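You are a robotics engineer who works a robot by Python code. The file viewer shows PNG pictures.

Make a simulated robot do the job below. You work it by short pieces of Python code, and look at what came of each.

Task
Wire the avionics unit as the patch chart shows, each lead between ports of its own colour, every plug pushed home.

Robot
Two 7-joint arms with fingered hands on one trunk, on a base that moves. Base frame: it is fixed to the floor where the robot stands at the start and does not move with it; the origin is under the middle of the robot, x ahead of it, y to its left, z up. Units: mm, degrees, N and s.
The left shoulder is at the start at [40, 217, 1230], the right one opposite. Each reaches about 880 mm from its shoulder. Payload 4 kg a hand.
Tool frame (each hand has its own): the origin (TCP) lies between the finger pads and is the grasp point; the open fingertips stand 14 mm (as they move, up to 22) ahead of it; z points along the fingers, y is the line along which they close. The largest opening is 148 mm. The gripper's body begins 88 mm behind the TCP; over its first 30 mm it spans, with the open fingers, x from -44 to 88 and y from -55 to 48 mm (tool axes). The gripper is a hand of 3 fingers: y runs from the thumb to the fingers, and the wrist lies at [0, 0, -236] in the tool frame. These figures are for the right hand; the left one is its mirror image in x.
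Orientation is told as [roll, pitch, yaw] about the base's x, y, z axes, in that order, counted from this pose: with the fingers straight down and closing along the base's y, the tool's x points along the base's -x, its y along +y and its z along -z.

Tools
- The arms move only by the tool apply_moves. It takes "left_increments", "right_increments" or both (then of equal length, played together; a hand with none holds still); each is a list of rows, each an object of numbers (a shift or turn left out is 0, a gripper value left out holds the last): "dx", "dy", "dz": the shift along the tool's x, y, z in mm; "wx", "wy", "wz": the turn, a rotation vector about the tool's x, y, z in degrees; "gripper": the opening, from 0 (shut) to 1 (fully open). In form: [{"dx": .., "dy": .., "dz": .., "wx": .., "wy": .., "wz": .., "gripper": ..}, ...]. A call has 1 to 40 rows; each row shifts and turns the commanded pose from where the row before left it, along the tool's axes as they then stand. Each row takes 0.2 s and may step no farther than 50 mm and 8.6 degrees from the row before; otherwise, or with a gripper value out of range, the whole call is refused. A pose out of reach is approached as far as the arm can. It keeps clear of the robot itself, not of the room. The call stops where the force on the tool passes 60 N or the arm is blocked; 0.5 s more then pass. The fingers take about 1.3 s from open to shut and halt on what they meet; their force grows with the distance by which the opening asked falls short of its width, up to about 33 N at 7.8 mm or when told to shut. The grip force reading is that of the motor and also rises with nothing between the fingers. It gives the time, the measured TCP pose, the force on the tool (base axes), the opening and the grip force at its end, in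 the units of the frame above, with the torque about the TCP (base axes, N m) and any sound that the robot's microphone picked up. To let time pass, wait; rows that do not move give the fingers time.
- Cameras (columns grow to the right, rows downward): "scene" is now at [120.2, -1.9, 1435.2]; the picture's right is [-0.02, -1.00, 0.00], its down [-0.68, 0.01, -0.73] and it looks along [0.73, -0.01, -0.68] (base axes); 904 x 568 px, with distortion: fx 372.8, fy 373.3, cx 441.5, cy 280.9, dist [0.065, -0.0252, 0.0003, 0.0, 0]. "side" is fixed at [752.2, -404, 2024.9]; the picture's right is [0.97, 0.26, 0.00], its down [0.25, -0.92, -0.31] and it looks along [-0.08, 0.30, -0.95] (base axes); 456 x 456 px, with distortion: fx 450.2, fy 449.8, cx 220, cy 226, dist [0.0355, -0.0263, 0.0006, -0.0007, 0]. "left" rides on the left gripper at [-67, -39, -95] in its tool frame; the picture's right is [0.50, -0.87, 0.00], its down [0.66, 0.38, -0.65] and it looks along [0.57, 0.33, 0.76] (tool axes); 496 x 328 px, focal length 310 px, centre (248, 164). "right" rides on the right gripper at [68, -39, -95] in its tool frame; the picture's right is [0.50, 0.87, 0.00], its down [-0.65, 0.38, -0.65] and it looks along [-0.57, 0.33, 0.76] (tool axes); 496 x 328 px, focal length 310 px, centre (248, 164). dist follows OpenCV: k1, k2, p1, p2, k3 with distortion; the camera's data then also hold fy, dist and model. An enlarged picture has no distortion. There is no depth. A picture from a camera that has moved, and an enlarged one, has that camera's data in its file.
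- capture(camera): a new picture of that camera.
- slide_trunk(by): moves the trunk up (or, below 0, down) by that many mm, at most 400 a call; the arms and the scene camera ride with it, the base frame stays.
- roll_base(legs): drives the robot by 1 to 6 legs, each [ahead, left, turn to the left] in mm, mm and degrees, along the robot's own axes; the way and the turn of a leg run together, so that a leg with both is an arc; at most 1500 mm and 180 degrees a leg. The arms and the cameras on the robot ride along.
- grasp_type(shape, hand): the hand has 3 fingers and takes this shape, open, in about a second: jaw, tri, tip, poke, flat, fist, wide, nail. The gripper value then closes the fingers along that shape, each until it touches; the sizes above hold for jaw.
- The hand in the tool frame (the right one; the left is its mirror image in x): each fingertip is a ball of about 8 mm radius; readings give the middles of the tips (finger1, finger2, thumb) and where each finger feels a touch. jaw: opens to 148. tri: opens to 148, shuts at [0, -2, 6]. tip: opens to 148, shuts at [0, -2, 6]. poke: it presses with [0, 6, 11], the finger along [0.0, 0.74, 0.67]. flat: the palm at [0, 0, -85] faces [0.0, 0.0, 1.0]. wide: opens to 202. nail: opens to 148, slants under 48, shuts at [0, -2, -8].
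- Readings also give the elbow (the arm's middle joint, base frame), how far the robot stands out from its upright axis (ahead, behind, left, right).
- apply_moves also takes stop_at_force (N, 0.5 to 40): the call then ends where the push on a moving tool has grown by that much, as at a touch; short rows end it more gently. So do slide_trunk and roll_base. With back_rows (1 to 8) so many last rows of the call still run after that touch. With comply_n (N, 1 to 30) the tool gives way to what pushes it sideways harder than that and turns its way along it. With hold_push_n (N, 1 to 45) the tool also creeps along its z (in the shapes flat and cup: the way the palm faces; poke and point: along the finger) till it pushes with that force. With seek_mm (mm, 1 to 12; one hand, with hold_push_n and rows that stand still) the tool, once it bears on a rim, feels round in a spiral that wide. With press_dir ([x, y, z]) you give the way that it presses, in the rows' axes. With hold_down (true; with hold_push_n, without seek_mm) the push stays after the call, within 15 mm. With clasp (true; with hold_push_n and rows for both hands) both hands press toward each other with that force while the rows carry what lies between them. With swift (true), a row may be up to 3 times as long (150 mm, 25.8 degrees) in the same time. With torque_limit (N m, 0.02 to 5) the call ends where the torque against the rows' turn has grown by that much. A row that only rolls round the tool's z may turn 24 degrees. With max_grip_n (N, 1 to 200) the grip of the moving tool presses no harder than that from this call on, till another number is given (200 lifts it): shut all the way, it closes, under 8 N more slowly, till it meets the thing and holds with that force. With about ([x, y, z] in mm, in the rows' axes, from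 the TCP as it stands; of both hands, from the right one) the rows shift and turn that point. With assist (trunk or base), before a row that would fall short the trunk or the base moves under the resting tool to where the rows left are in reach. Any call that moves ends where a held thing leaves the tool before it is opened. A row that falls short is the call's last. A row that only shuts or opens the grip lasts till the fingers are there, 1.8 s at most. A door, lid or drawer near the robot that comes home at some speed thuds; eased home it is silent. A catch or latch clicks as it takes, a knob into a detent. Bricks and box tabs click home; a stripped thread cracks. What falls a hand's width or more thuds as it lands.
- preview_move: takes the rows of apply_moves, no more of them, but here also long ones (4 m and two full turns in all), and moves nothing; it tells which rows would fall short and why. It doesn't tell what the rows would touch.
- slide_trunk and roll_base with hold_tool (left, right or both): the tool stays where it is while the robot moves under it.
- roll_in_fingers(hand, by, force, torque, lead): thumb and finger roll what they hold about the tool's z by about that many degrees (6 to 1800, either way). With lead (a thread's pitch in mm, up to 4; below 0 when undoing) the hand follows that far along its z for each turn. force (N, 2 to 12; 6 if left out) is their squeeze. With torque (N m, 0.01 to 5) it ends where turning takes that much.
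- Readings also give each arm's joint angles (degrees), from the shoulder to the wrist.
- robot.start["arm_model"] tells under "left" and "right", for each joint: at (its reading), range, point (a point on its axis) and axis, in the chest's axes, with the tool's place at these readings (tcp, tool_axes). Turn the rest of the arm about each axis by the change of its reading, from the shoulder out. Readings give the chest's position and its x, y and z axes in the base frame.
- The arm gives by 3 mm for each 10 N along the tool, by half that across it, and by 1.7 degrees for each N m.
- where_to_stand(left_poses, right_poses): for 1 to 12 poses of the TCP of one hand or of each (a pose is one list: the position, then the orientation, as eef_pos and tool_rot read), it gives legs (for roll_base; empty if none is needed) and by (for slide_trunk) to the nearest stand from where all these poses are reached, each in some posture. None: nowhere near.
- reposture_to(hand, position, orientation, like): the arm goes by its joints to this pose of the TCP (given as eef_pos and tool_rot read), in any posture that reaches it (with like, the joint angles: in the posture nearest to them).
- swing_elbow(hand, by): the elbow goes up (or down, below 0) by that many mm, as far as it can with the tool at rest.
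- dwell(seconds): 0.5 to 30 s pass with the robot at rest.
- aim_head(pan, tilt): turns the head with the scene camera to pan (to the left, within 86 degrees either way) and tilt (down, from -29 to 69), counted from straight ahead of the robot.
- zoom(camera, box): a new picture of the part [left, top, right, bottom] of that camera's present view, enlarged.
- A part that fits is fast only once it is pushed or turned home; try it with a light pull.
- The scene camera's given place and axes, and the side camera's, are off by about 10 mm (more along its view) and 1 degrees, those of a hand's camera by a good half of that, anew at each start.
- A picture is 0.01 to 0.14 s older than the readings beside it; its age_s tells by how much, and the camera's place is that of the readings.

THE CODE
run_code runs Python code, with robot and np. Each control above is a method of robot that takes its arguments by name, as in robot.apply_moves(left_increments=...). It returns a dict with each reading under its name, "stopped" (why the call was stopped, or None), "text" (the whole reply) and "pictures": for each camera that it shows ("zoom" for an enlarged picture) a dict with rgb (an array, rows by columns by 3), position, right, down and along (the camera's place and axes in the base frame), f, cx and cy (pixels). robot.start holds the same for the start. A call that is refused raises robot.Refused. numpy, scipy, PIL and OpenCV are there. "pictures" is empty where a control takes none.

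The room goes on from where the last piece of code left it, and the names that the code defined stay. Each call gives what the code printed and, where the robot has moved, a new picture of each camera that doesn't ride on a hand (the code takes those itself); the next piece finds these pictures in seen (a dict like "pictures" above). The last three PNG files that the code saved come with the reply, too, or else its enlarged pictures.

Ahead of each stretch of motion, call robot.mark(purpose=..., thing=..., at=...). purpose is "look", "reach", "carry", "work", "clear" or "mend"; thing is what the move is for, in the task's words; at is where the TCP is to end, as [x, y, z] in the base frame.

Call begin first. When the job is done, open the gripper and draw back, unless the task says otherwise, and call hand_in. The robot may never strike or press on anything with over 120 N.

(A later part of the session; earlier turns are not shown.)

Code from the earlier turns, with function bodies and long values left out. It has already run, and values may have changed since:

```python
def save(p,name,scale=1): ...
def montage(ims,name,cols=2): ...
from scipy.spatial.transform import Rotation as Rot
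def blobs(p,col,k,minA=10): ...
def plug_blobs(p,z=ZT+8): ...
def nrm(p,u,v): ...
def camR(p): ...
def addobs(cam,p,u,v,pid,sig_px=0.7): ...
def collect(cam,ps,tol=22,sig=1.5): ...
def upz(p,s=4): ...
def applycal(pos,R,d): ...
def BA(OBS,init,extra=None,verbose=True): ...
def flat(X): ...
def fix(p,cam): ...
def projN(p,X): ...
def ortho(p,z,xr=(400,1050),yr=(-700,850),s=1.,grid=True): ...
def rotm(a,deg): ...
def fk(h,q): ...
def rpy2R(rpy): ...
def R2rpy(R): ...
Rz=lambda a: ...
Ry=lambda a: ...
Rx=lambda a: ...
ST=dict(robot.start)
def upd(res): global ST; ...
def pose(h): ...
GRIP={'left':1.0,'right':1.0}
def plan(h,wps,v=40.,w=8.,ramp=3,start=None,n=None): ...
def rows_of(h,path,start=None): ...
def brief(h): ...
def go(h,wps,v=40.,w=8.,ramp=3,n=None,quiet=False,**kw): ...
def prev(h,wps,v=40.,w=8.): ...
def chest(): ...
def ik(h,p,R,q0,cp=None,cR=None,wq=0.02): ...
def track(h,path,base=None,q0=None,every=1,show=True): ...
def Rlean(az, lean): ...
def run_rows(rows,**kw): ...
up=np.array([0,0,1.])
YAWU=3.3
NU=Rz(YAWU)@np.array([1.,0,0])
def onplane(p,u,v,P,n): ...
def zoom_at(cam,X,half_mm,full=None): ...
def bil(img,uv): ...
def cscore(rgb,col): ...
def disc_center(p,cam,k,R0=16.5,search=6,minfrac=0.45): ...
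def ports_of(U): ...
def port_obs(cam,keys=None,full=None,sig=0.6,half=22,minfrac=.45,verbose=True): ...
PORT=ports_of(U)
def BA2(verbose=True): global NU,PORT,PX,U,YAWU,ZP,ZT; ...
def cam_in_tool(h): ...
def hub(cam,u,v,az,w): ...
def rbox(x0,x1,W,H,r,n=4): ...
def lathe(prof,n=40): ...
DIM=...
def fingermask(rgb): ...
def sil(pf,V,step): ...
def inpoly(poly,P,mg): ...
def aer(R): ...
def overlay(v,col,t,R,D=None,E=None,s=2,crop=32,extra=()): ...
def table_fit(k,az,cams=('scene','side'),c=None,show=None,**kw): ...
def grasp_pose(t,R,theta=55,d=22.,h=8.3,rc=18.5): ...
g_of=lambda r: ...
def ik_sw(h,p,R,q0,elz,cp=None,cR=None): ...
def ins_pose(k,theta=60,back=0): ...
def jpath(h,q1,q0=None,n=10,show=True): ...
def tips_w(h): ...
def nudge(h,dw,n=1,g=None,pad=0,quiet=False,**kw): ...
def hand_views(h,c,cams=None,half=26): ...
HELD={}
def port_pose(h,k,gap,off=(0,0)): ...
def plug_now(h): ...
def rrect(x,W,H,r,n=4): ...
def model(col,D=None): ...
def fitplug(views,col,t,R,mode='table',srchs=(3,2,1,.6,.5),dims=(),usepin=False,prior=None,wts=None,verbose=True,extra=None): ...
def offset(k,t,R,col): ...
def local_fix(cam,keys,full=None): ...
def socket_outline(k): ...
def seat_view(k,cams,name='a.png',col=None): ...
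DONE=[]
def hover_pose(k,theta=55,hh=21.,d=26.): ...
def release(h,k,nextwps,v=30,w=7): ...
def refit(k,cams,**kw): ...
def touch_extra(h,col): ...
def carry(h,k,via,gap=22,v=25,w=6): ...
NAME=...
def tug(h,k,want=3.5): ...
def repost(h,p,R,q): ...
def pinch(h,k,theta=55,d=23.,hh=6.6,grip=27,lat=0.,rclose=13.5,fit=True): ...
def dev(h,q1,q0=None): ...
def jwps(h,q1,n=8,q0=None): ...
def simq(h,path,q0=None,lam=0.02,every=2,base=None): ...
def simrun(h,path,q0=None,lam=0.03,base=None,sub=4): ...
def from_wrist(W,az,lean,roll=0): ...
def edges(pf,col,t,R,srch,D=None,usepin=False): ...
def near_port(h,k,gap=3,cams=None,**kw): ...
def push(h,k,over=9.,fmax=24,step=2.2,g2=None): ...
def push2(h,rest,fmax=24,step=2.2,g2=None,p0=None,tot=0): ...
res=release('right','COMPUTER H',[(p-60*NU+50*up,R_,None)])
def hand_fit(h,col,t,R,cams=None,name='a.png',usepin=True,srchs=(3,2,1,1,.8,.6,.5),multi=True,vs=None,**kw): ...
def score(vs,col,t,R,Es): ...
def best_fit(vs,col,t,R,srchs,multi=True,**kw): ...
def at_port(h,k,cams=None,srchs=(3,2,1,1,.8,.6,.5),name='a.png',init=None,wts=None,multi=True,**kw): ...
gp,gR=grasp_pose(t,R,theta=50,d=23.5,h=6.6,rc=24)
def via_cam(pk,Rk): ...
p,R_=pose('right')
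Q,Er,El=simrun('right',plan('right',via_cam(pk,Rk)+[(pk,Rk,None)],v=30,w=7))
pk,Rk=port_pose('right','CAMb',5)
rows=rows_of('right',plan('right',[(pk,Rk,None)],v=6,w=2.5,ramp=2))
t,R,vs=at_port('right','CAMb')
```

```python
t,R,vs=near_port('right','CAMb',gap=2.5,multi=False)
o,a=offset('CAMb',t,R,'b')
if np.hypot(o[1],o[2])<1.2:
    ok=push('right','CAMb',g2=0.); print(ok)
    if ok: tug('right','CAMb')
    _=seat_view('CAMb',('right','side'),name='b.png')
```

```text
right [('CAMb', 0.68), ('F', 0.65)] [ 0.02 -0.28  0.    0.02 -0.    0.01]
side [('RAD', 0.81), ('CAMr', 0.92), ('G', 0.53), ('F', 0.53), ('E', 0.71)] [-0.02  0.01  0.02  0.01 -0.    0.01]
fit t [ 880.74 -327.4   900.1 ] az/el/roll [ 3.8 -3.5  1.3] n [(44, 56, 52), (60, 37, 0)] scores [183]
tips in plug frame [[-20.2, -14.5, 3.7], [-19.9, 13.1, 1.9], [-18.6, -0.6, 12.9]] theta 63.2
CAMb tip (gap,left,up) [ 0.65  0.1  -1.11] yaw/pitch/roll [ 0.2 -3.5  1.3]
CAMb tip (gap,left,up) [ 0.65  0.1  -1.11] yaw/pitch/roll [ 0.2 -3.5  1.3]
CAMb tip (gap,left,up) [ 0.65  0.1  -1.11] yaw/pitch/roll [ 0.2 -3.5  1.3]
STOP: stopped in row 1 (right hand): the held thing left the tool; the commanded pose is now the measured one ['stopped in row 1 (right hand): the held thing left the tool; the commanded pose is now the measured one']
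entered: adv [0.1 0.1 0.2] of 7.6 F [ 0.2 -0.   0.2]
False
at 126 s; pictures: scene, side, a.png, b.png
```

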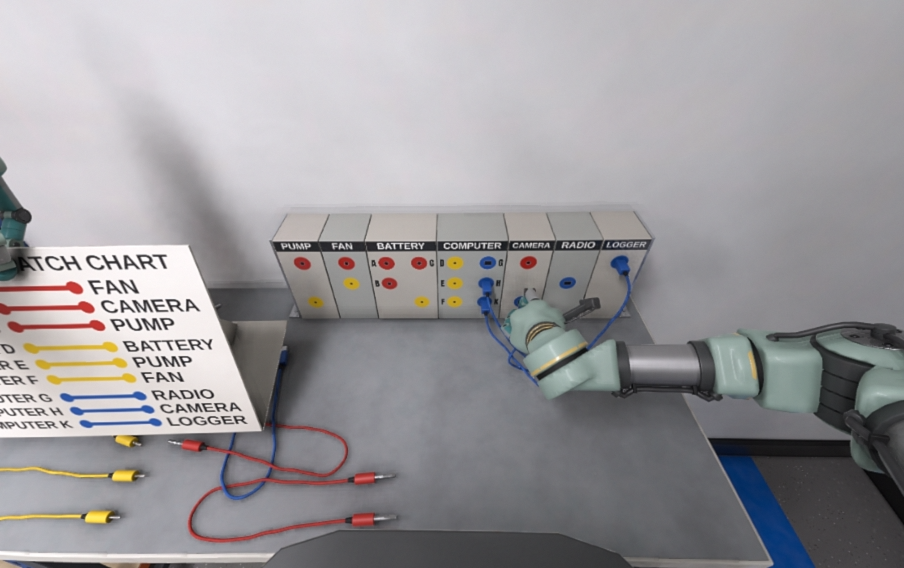

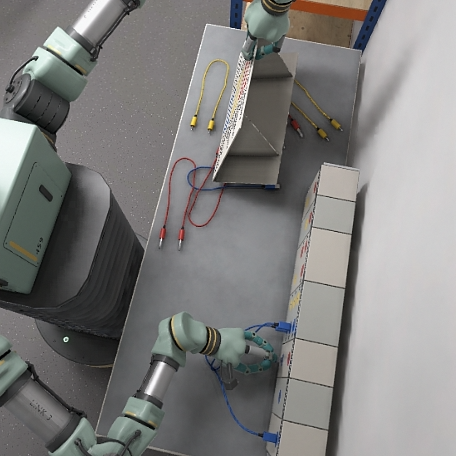

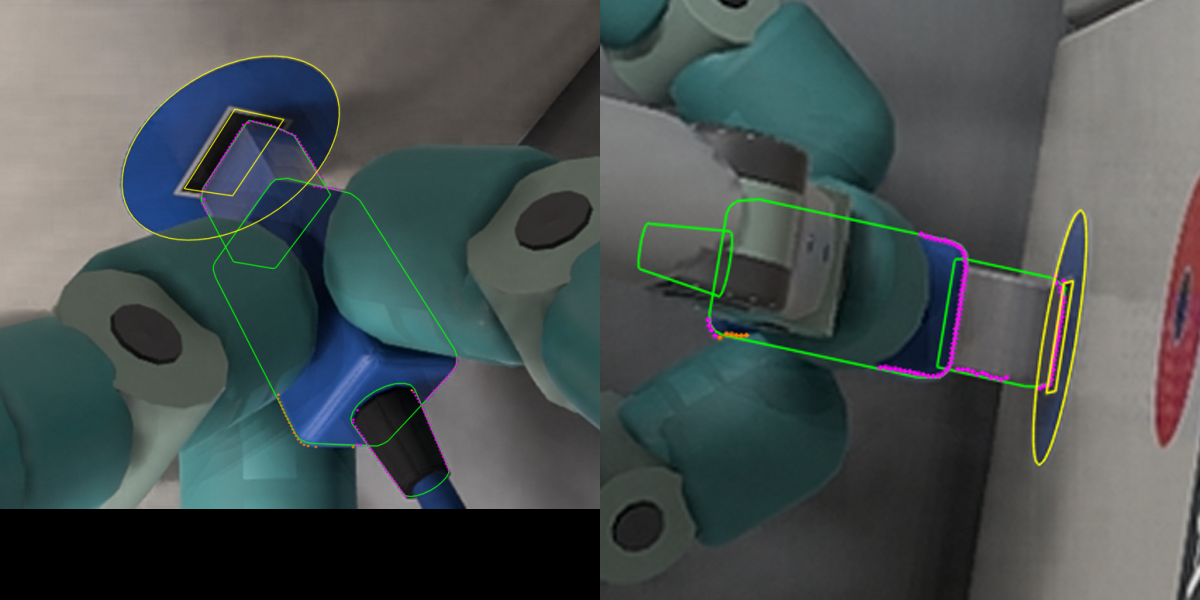

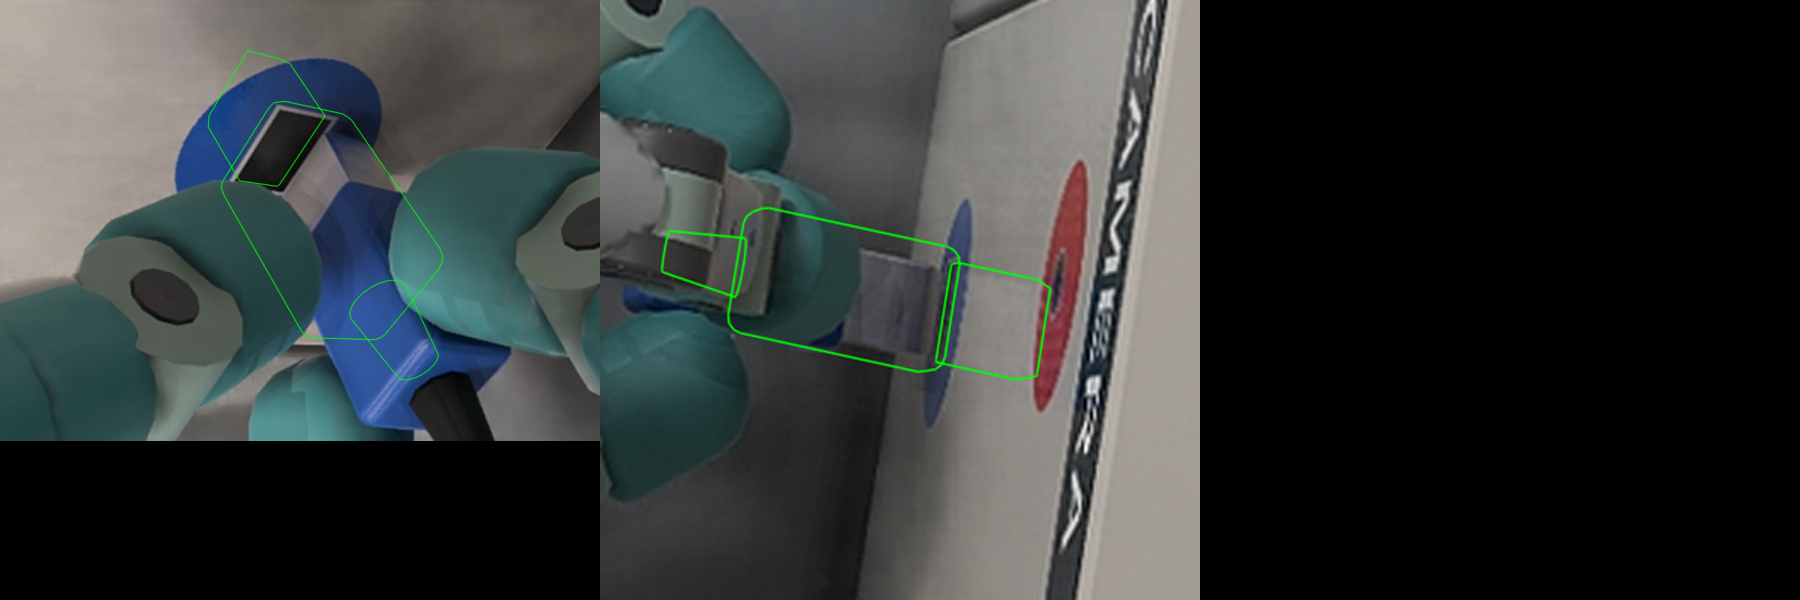

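```python
print(res['text'] if False else '')
res=upd(robot.dwell(seconds=0.5)); print(res['text']); print(GRIP)
RF=robot.capture(camera='right')['pictures']['right']; save(RF,'a.png',2)
save(zoom_at('side',PORT['CAMb']-60*NU,70),'b.png',2)
```

```text
t: 126.6
left_eef_pos: [647.7, 288.6, 1169.7]
left_tool_rot: [11.9, 0.0, 94.7]
left_wrist_force: [-0.3, -0.3, -2.4]
left_mean force: [-0.34, 0.17, -2.54]
left_moment: [0.0, 0.02, 0.0]
left_opening: 3.5
left_finger_force: 27.7
left_shape: jaw
left_fingertips: [[-5.4, 4.1, 5.1], [4.5, 3.7, 5.0], [-0.1, -8.0, 4.5]]
left_touch: [-, -, [-0.1, -3.9, 5.0]]
left_joint angles: [128.8, 60.1, -119.2, 76.6, -127.5, 144.0, -42.0]
left_elbow: [417.6, 309.2, 1350.4]
right_eef_pos: [857.8, -329.4, 910.6]
right_tool_rot: [-59.7, 1.1, 94.1]
right_wrist_force: [-0.4, -0.2, 0.2]
right_mean force: [-0.23, 0.1, 0.6]
right_moment: [0.01, 0.01, 0.0]
right_opening: 7.2
right_finger_force: 0.0
right_shape: jaw
right_fingertips: [[12.9, 7.5, 7.7], [-14.4, 7.1, 7.3], [0.1, -12.5, 5.9]]
right_touch: [[7.5, 7.0, 8.5], [-7.4, 7.5, 8.5], -]
right_joint angles: [68.3, 35.1, -99.8, 110.7, 29.0, -89.0, -57.6]
right_elbow: [594.3, -604.2, 1109.7]
trunk travel left (down, up): [-403.0, 103.0]
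robot x, y, heading: [240.4, -226.2, 3.6]
stands out: [634.0, 276.0, 594.0, 467.0]
chest position: [244.8, -221.6, 1232.4]
chest axes: [[0.9982, 0.0595, -0.0044], [-0.0595, 0.9982, -0.0014], [0.0043, 0.0017, 1.0]]
head pan, tilt: [-0.1, 42.1]
{'left': 0.0, 'right': 0.04932432432432432}
at 127 s; pictures: scene, side, a.png, b.png
```

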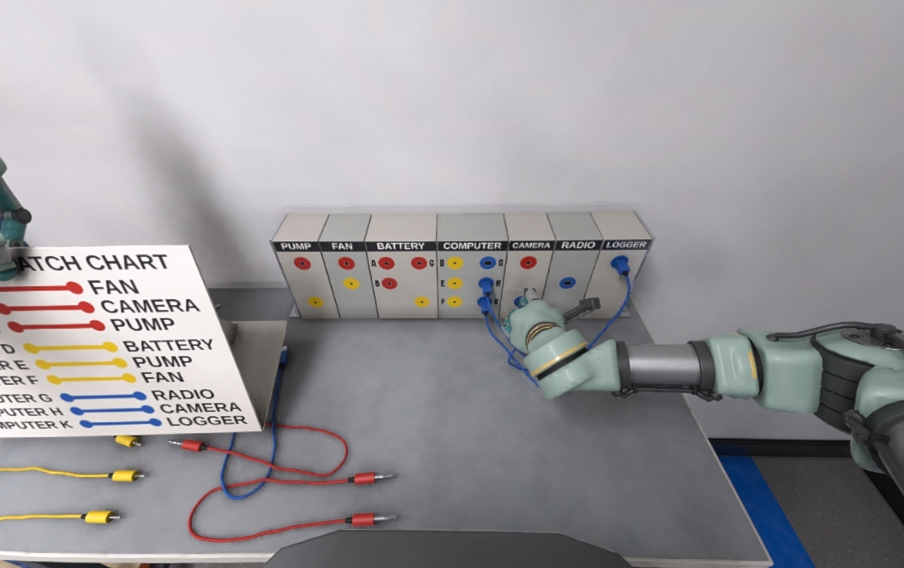

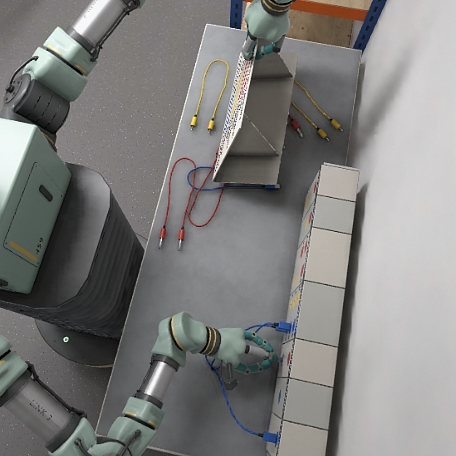

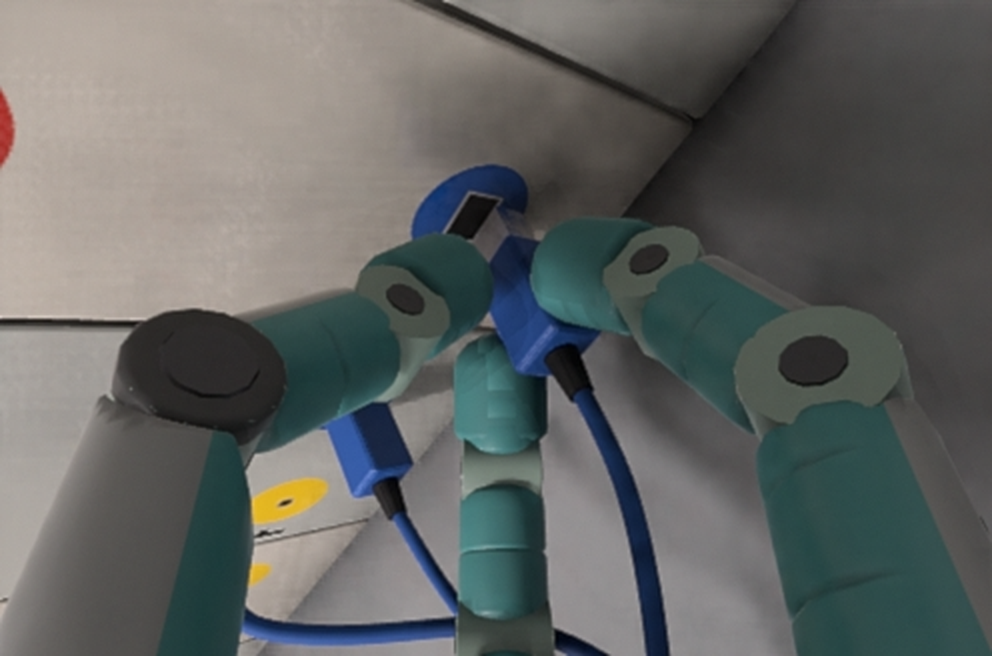

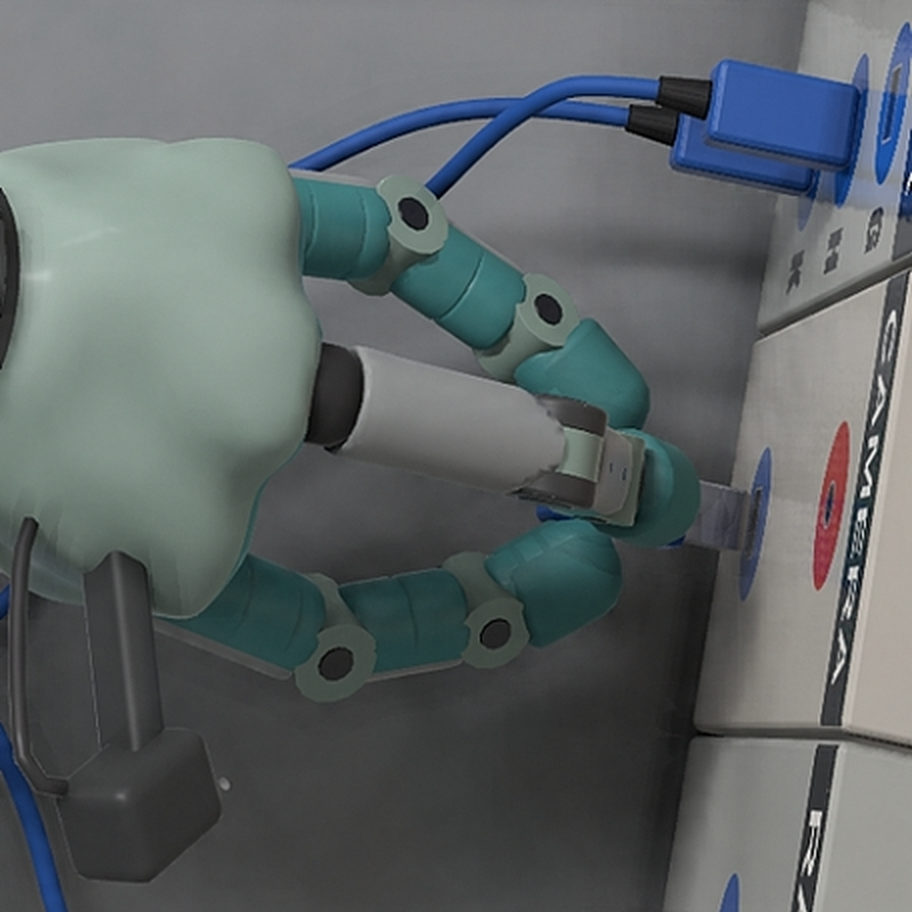

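```python
robot.mark(purpose='mend',thing='blue plug: firm the grip again',at=(pose('right')[0]-3*NU).round().tolist())
p,R_=pose('right'); d=R_.T@(-3*NU)
run_rows({'right':[dict(dx=d[0],dy=d[1],dz=d[2],gripper=0.),dict(dx=0.),dict(dx=0.),dict(dx=0.)]},max_grip_n=20); brief('right')
t,R,vs=at_port('right','CAMb',srchs=(4,3,2,1,1,.8,.6,.5))
```

```text
right t 127.8 pos [ 854.7 -329.5  911.8] rpy [-59.7   1.1  94.1] F [-0.7 -1.   1. ] M [0.   0.02 0.  ] open 0.2 gf 20.2
   q [  68.   35. -100.  111.   29.  -90.  -57.] elbow [ 592. -606. 1108.] tips [[13.2, 5.1, 6.6], [-13.5, 5.5, 6.7], [-0.3, -1.1, 4.6]] {'right_touch': [[7.5, 4.7, 7.5], [-8.6, 4.6, 6.6], [0.4, 3.6, 6.2]]}
right [('CAMb', 0.85), ('E', 0.46)] [-1.01 -0.   -0.15 -0.   -0.05  0.  ]
side [('RAD', 0.82), ('CAMr', 0.83), ('G', 0.51), ('F', 0.51), ('E', 0.72)] [-0.01  0.01  0.02  0.01 -0.    0.01]
fit t [ 876.39 -327.76  894.43] az/el/roll [  2.6 -11.1   0. ] n [(64, 52, 61), (58, 39, 0)] scores [175, 175, 175, 176, 177]
tips in plug frame [[-19.8, -14.0, 6.2], [-20.5, 12.7, 5.1], [-20.0, -0.4, 12.4]] theta 70.8
CAMb tip (gap,left,up) [ 5.24 -0.24 -8.45] yaw/pitch/roll [ -1.  -11.1   0. ]
at 128 s; pictures: scene, side, a.png
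```

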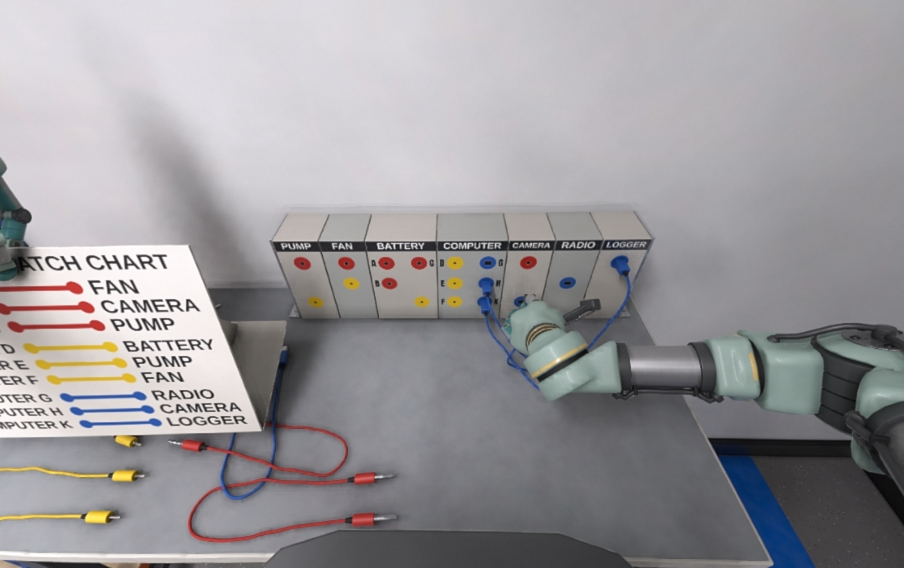

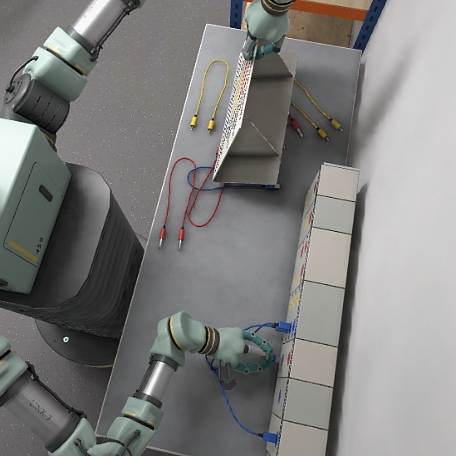

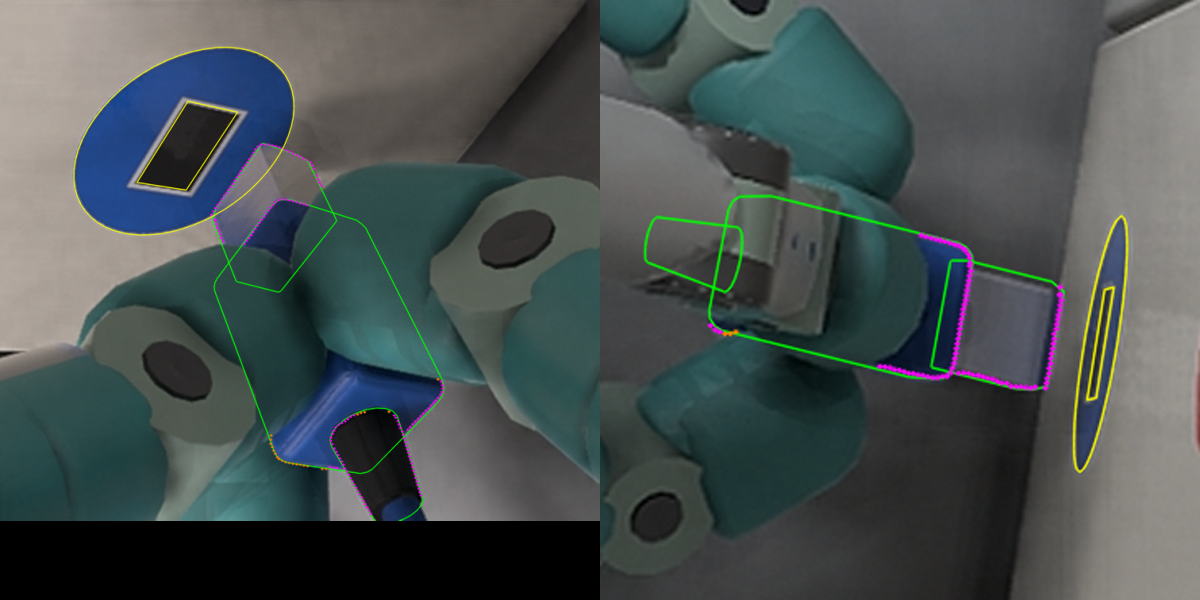

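```python
robot.mark(purpose='carry',thing='blue lead plug to CAMERA (blue)',at=port_pose('right','CAMb',-12.6)[0].round().tolist())
pk,Rk=port_pose('right','CAMb',3.5); go('right',[(pk,Rk,None)],v=8,w=5,ramp=2)
t,R,vs=at_port('right','CAMb')
```

```text
right t 129.2 pos [ 854.5 -329.4  913.2] rpy [-70.7   1.4  94.9] F [-0.6  0.1  1.1] M [0.05 0.04 0.03] open 0.2 gf 19.9
   q [  63.   35. -101.  110.   12.  -91.  -52.] elbow [ 580. -607. 1083.] tips [[13.2, 5.1, 6.6], [-13.5, 5.5, 6.7], [-0.3, -1.1, 4.6]] {'right_touch': [[8.6, 5.1, 7.1], [-7.4, 4.6, 7.3], [0.4, 3.9, 6.7]]}
right [('CAMb', 0.78), ('F', 0.38), ('E', 0.39)] [-0.78  0.05  0.67  0.01 -0.01 -0.  ]
side [('RAD', 0.58), ('CAMr', 0.86), ('G', 0.53), ('F', 0.53), ('E', 0.71)] [-0.02  0.    0.    0.   -0.    0.01]
fit t [ 878.18 -327.21  900.5 ] az/el/roll [3.6 0.1 2. ] n [(29, 54, 55), (61, 42, 0)] scores [164, 163, 162, 163, 164]
tips in plug frame [[-18.9, -13.7, 6.6], [-19.6, 12.9, 4.6], [-19.0, 0.1, 12.3]] theta 70.6
CAMb tip (gap,left,up) [3.18 0.4  0.08] yaw/pitch/roll [-0.1  0.1  2. ]
at 129 s; pictures: scene, side, a.png
```

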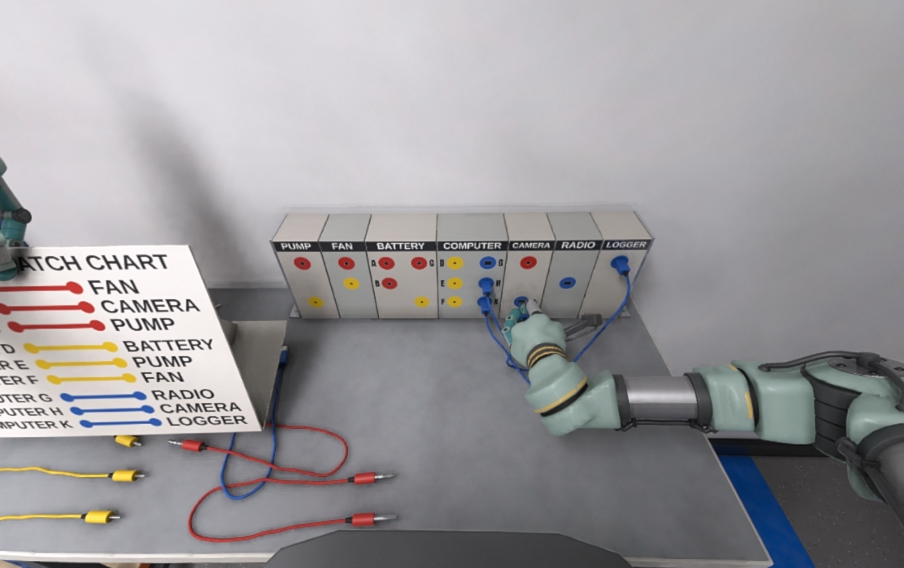

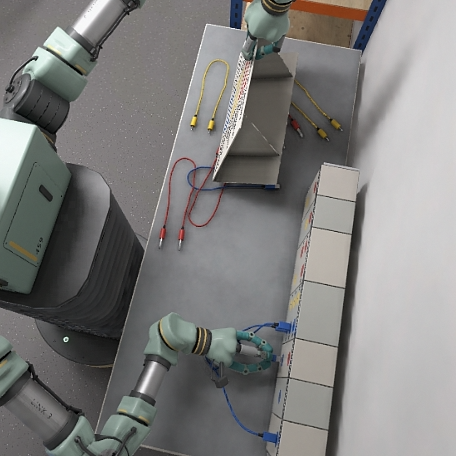

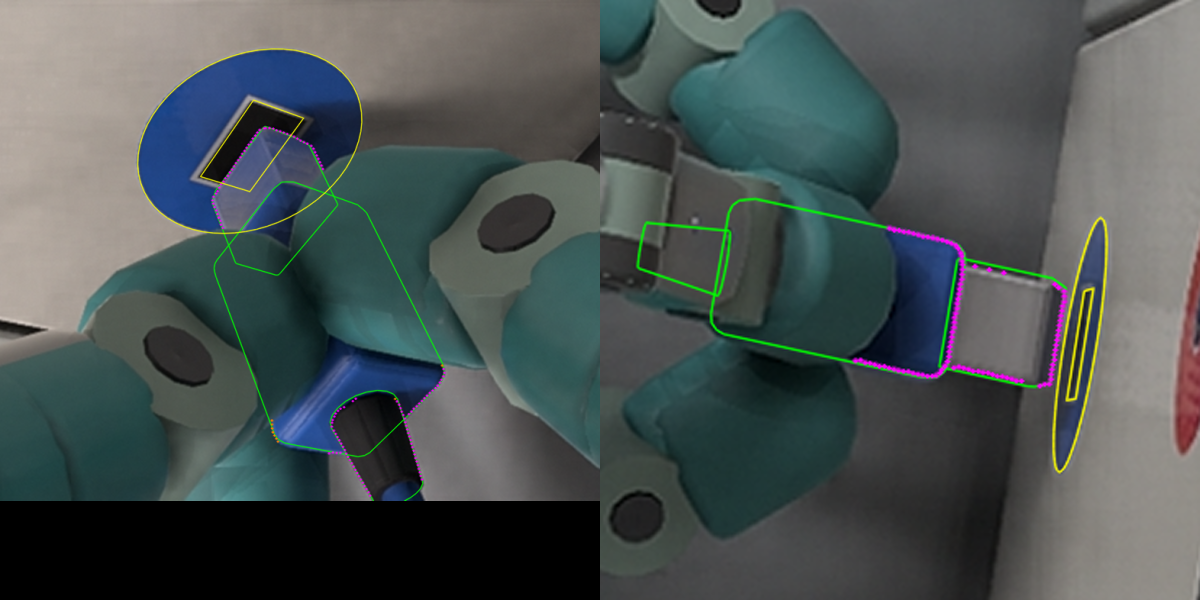

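```python
def push(h,k,over=9.,fmax=24,step=2.2,g2=None,grip2=29):
    col=HELD[h][0]; t,R=plug_now(h); o,a=offset(k,t,R,col); Rp=Rz(YAWU); PL=DIM[col]['PL']; gap=-o[0]
    p0,Rt=pose(h); robot.mark(purpose='work',thing='push the plug home in '+NAME[k],at=(p0+(gap+PL)*NU).round().tolist())
    def row(v): d=Rt.T@(Rp@np.array(v,float)); return dict(dx=float(d[0]),dy=float(d[1]),dz=float(d[2]))
    a1=max(gap-1.5,0.); ent=min(PL*.55,8.)
    rows=[row([a1,-o[1],-o[2]])]+[row([(gap-a1+ent)/4,0,0]) for _ in range(4)]
    res=run_rows({h:rows},stop_at_force=8); adv=Rp.T@(pose(h)[0]-p0); F=Rp.T@np.array(ST[h+'_wrist_force'])
    print('entered: adv',adv.round(1),'of',round(gap+ent,1),'F',F.round(1))
    if res['stopped'] or F[0]<-7.5 or adv[0]<gap+1.5: return False
    return push2(h,PL-ent+over,fmax,step,g2,p0,gap+PL,grip2)
def push2(h,rest,fmax=24,step=2.2,g2=None,p0=None,tot=0,grip2=29):
    Rp=Rz(YAWU); p,Rt=pose(h); p0=p if p0 is None else p0
    n=int(np.ceil(rest/step)); d=Rt.T@(NU*rest/n); rows=[dict(dx=float(d[0]),dy=float(d[1]),dz=float(d[2])) for _ in range(n)]
    if g2 is not None: rows[0]['gripper']=g2
    res=run_rows({h:rows+[dict(dx=0.)]*2},stop_at_force=fmax,max_grip_n=grip2); adv=Rp.T@(pose(h)[0]-p0); F=Rp.T@np.array(ST.get(h+'_mean force',ST[h+'_wrist_force']))
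    print('pushed: adv',adv.round(1),'of',round(tot,1),'F',F.round(1),'tips',ST[h+'_fingertips'],'gf',ST[h+'_finger_force']); return 'snap' in res['text']
ok=push('right','CAMb'); print(ok)
if ok: tug('right','CAMb')
_=seat_view('CAMb',('right','side'),name='b.png')
```

```text
CAMb tip (gap,left,up) [3.18 0.4  0.08] yaw/pitch/roll [-0.1  0.1  2. ]
entered: adv [ 6.5 -0.2 -0.3] of 10.1 F [-4.1  0.4  0.4]
pushed: adv [22.6 -1.1  6.8] of 15.8 F [-5.   0.1 12.4] tips [[7.1, -4.1, 4.9], [-6.6, -4.7, 3.9], [0.7, 11.1, -3.1]] gf 5.2
False
at 136 s; pictures: scene, side, b.png
```

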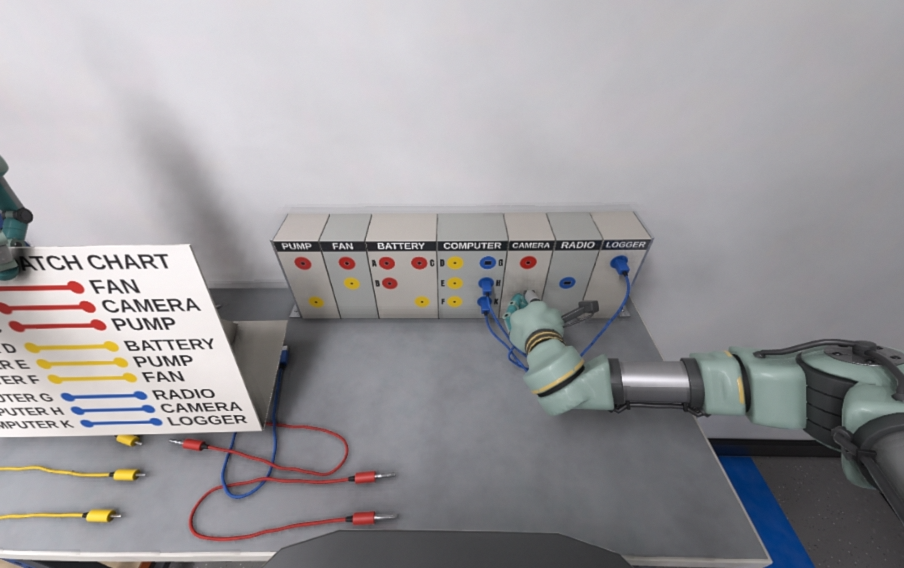

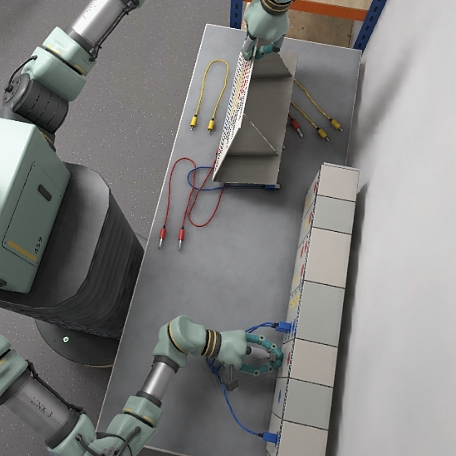

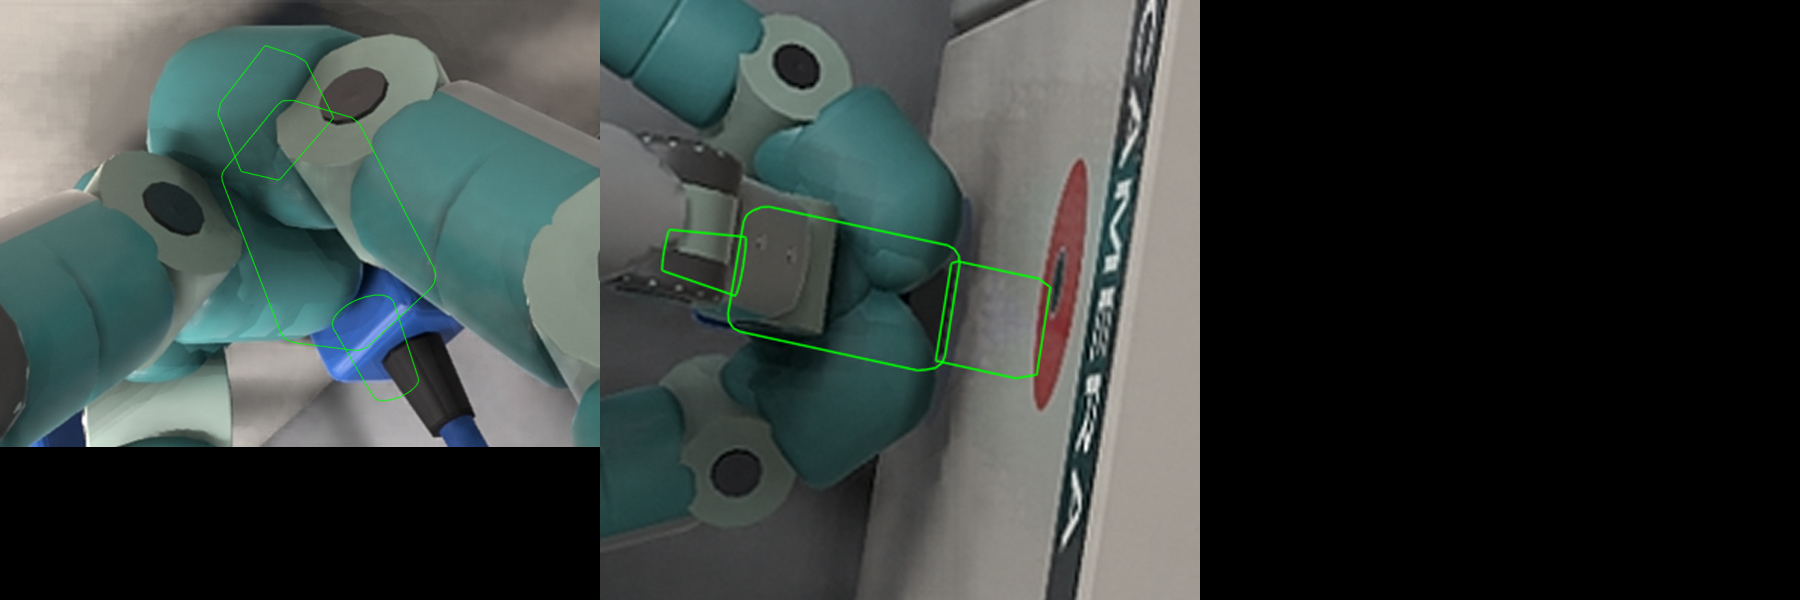

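```python
import inspect
print(DIM)
print(PORT['CAMb'],NU)
ims=[zoom_at(c,PORT['CAMb']-14*NU,38)['rgb'] for c in ('right','side','scene')]
montage(ims,'a.png',3)
```

```text
{'b': {'L': 28.0, 'W': 16.0, 'H': 14.0, 'r': 2.0, 'PL': 12.6, 'PW': 12.8, 'PH': 7.0, 'R1': 3.85, 'R2': 2.7, 'RL': 10.0, 'C': 1.8, 'CK': 0.7, 'PR': 0.4}, 'r': {'L': 28.0, 'W': 14.0, 'r': 1.0, 'PL': 29.0, 'PW': 6.35, 'R1': 3.85, 'R2': 2.7, 'RL': 10.0, 'C': 2.0, 'CK': 1.5}, 'y': {'L': 28.0, 'W': 14.0, 'r': 1.0, 'PL': 14.0, 'PW': 3.5, 'R1': 3.85, 'R2': 2.7, 'RL': 10.0, 'C': 1.5, 'CK': 0.9}}
[ 893.949 -326.623  900.445] [0.998 0.064 0.   ]
at 140 s; pictures: none, as the robot has not moved
```

View a.png

```text
The path a.png is not an absolute path, it should start with `/`. Maybe you meant /a.png?
```

```python
full=robot.capture(camera='right')['pictures']['right']
from PIL import Image
Image.fromarray(full['rgb']).resize((992,656)).save('b.png')
ims=[zoom_at(c,PORT['CAMb']-14*NU,38)['rgb'] for c in ('right','side','scene')]
print([i.shape for i in ims])
Image.fromarray(np.hstack([np.array(Image.fromarray(i).resize((600,int(600*i.shape[0]/i.shape[1]))).crop((0,0,600,600))) for i in ims])).save('a.png')
brief('right')
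```

```text
[(328, 496, 3), (456, 456, 3), (571, 904, 3)]
right t 132.7 pos [ 877.1 -329.1  920. ] rpy [-71.3   1.4  94.9] F [-5.2 -0.3 11.8] M [0.02 0.08 0.01] open 0.2 gf 5.2
   q [  65.   34. -101.  106.   12.  -86.  -53.] elbow [ 586. -603. 1093.] tips [[7.1, -4.1, 4.9], [-6.6, -4.7, 3.9], [0.7, 11.1, -3.1]] {'right_touch': [None, None, [-2.4, 7.9, 1.6]]}
at 145 s; pictures: b.png, a.png
```

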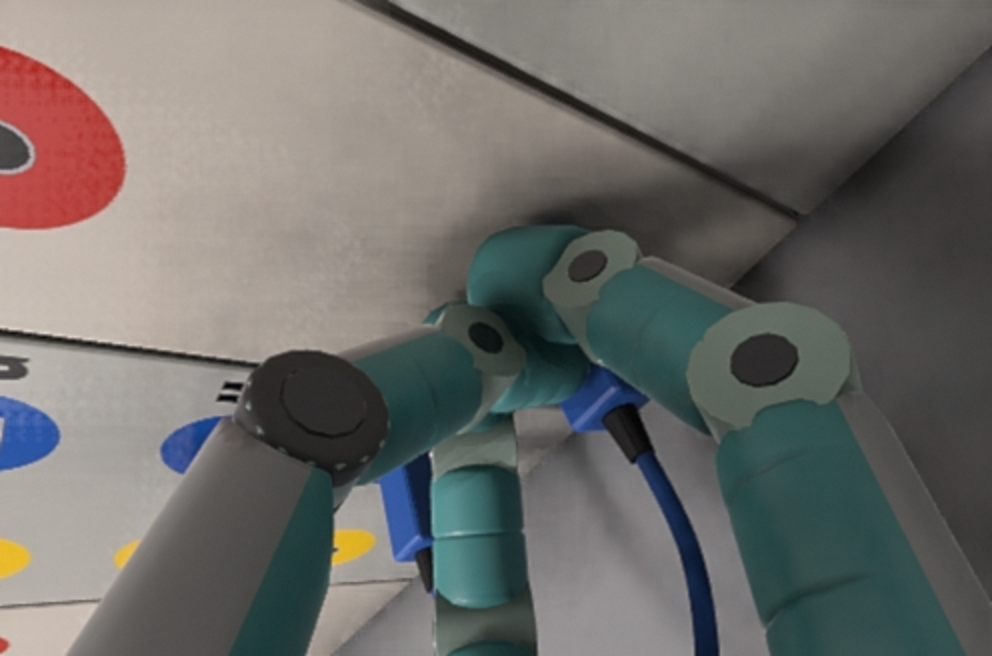

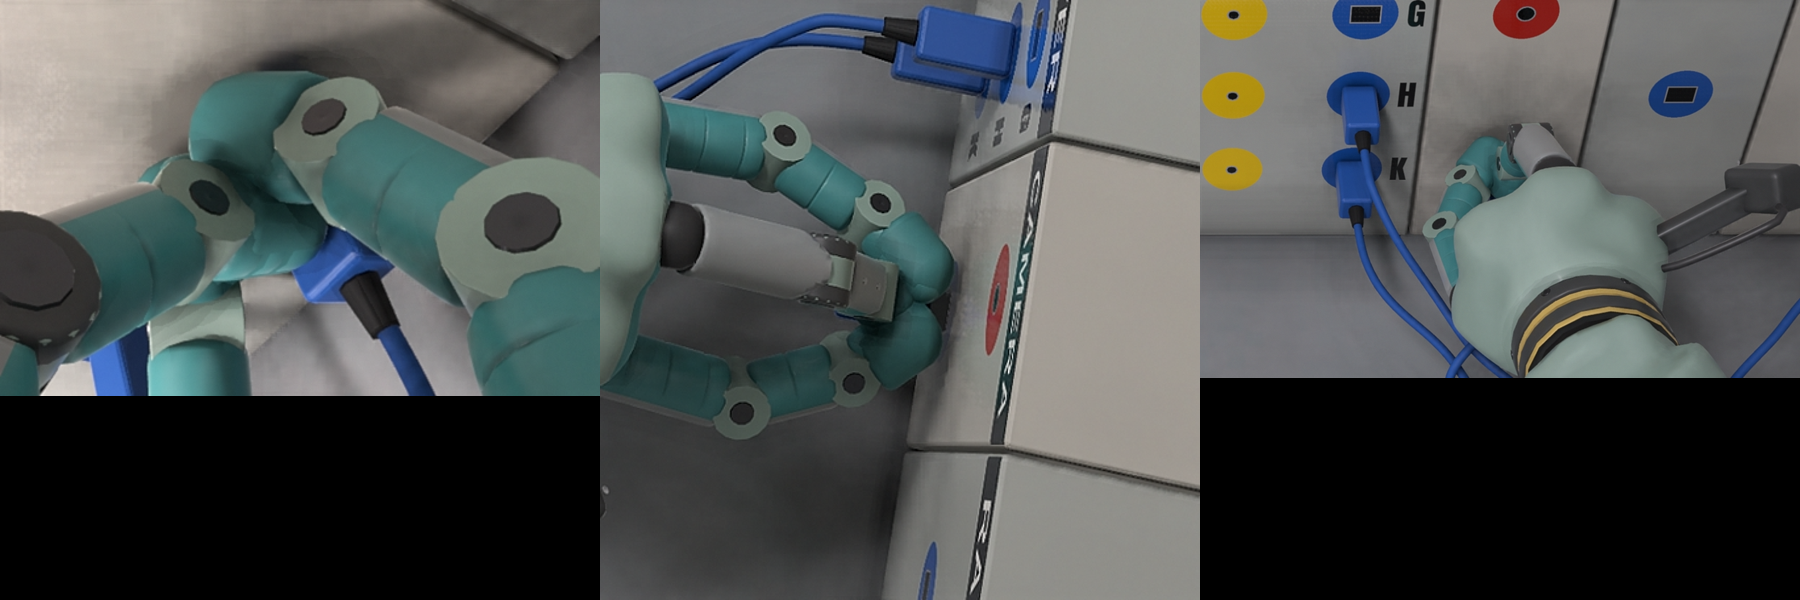

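```python
h='right'; p,R=pose(h)
robot.mark(purpose='mend',thing='blue lead plug in CAMERA port: open to grip it anew',at=(p-8*NU).round().tolist())
d=R.T@(2.0*up); e=R.T@(-3.5*NU)
rows=[dict(dx=d[0],dy=d[1],dz=d[2],gripper=g_of(12)),dict(dx=d[0]/2,dy=d[1]/2,dz=d[2]/2,gripper=g_of(18)),dict(dx=e[0],dy=e[1],dz=e[2],gripper=g_of(24)),dict(dx=e[0],dy=e[1],dz=e[2]),dict(dx=0.)]
res=run_rows({h:rows}); brief(h)
ims=[zoom_at(c,PORT['CAMb']-14*NU,38)['rgb'] for c in ('right','side','scene')]
Image.fromarray(np.hstack([np.array(Image.fromarray(i).resize((600,int(600*i.shape[0]/i.shape[1]))).crop((0,0,600,600))) for i in ims])).save('a.png')
```

```text
right t 147.7 pos [ 869.5 -329.2  916.1] rpy [-71.    1.4  94.9] F [-1.6  0.1  0.8] M [ 0.01 -0.07 -0.06] open 33.3 gf 0.0
   q [  64.   35. -101.  108.   12.  -88.  -53.] elbow [ 585. -602. 1090.] tips [[21.4, 12.3, 5.2], [-21.3, 12.0, 6.0], [-0.4, -28.1, 7.7]] {'right_touch': [None, None, [4.9, -29.7, 15.6]]}
at 150 s; pictures: scene, side, a.png
```

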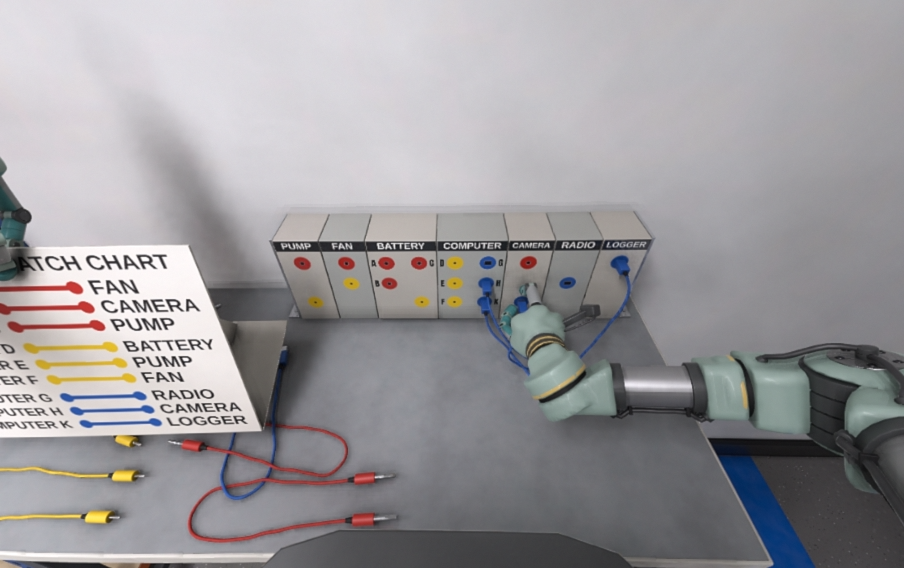

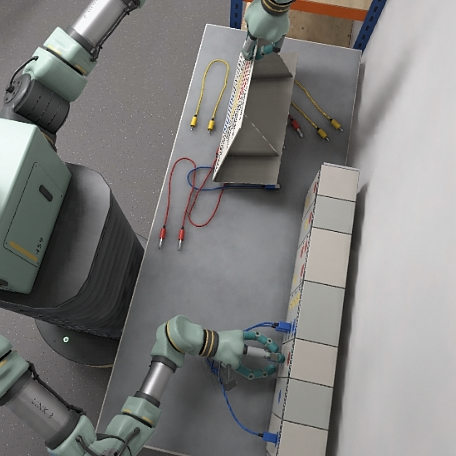

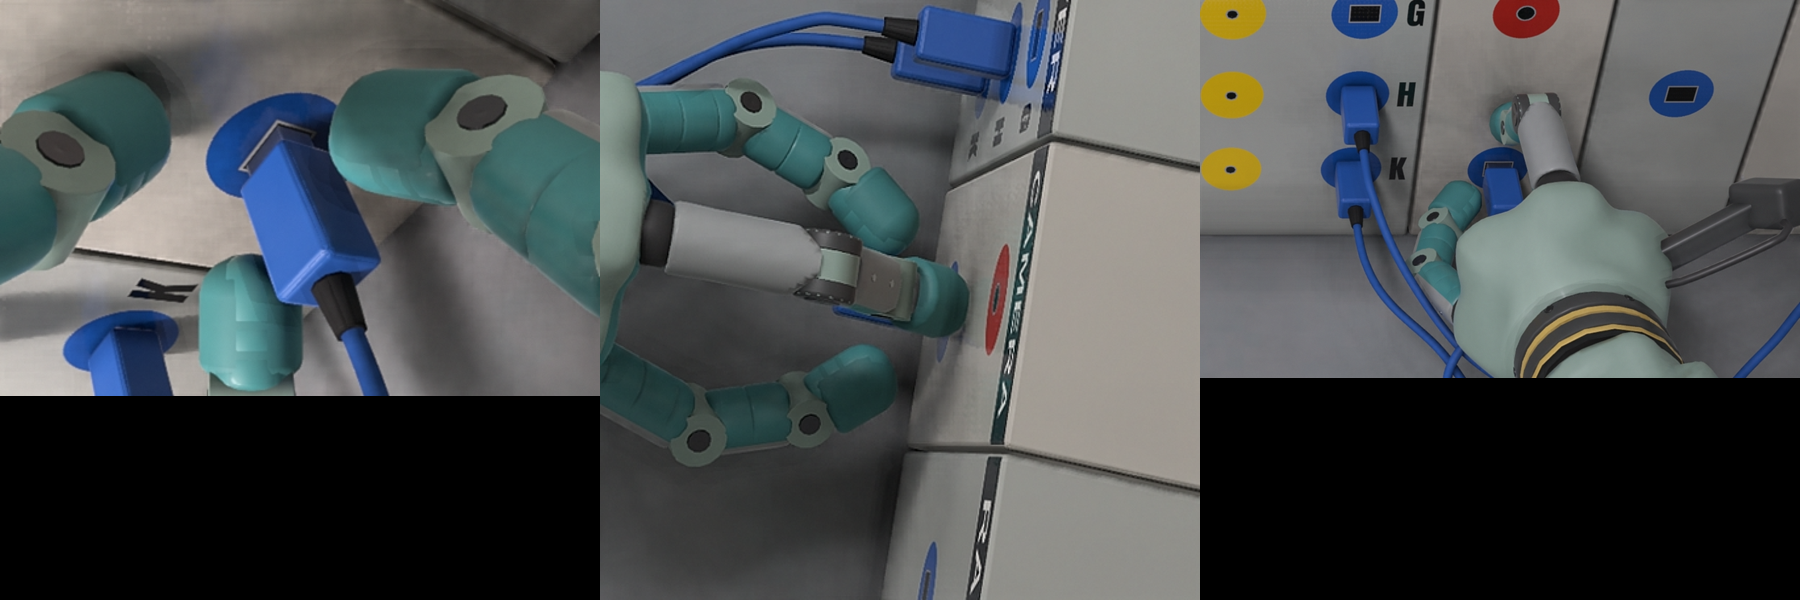

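```python
h='right'
t,R,vs=at_port(h,'CAMb',cams=('right','scene'),init=(PORT['CAMb']-5*NU,Rz(YAWU)),srchs=(3,2,1,1,.8,.6,.5))
print(tips_w(h).round(1))
```

```text
right [('CAMb', 0.58), ('F', 1.0)] [-0.45 -0.5   0.03  0.02 -0.   -0.03]
scene [('CAMb', 0.64), ('RAD', 1.0), ('CAMr', 1.0), ('G', 1.0), ('F', 1.0), ('E', 1.0)] [-0.01  0.01 -0.02  0.    0.02  0.01]
fit t [ 888.34 -326.97  900.6 ] az/el/roll [ 1.9 -0.7 -2.7] n [(108, 35, 61), (46, 14, 0)] scores [161, 161, 163, 162, 163]
tips in plug frame [[-16.9, -23.3, 1.4], [-18.3, 19.3, 2.4], [-3.0, -1.6, 39.5]] theta 71.5
CAMb tip (gap,left,up) [-6.97 -0.38  0.01] yaw/pitch/roll [-1.8 -0.7 -2.7]
[[ 872.3 -350.8  903.3]
 [ 869.5 -308.2  902.3]
 [ 885.8 -326.8  940.1]]
at 160 s; pictures: a.png
```

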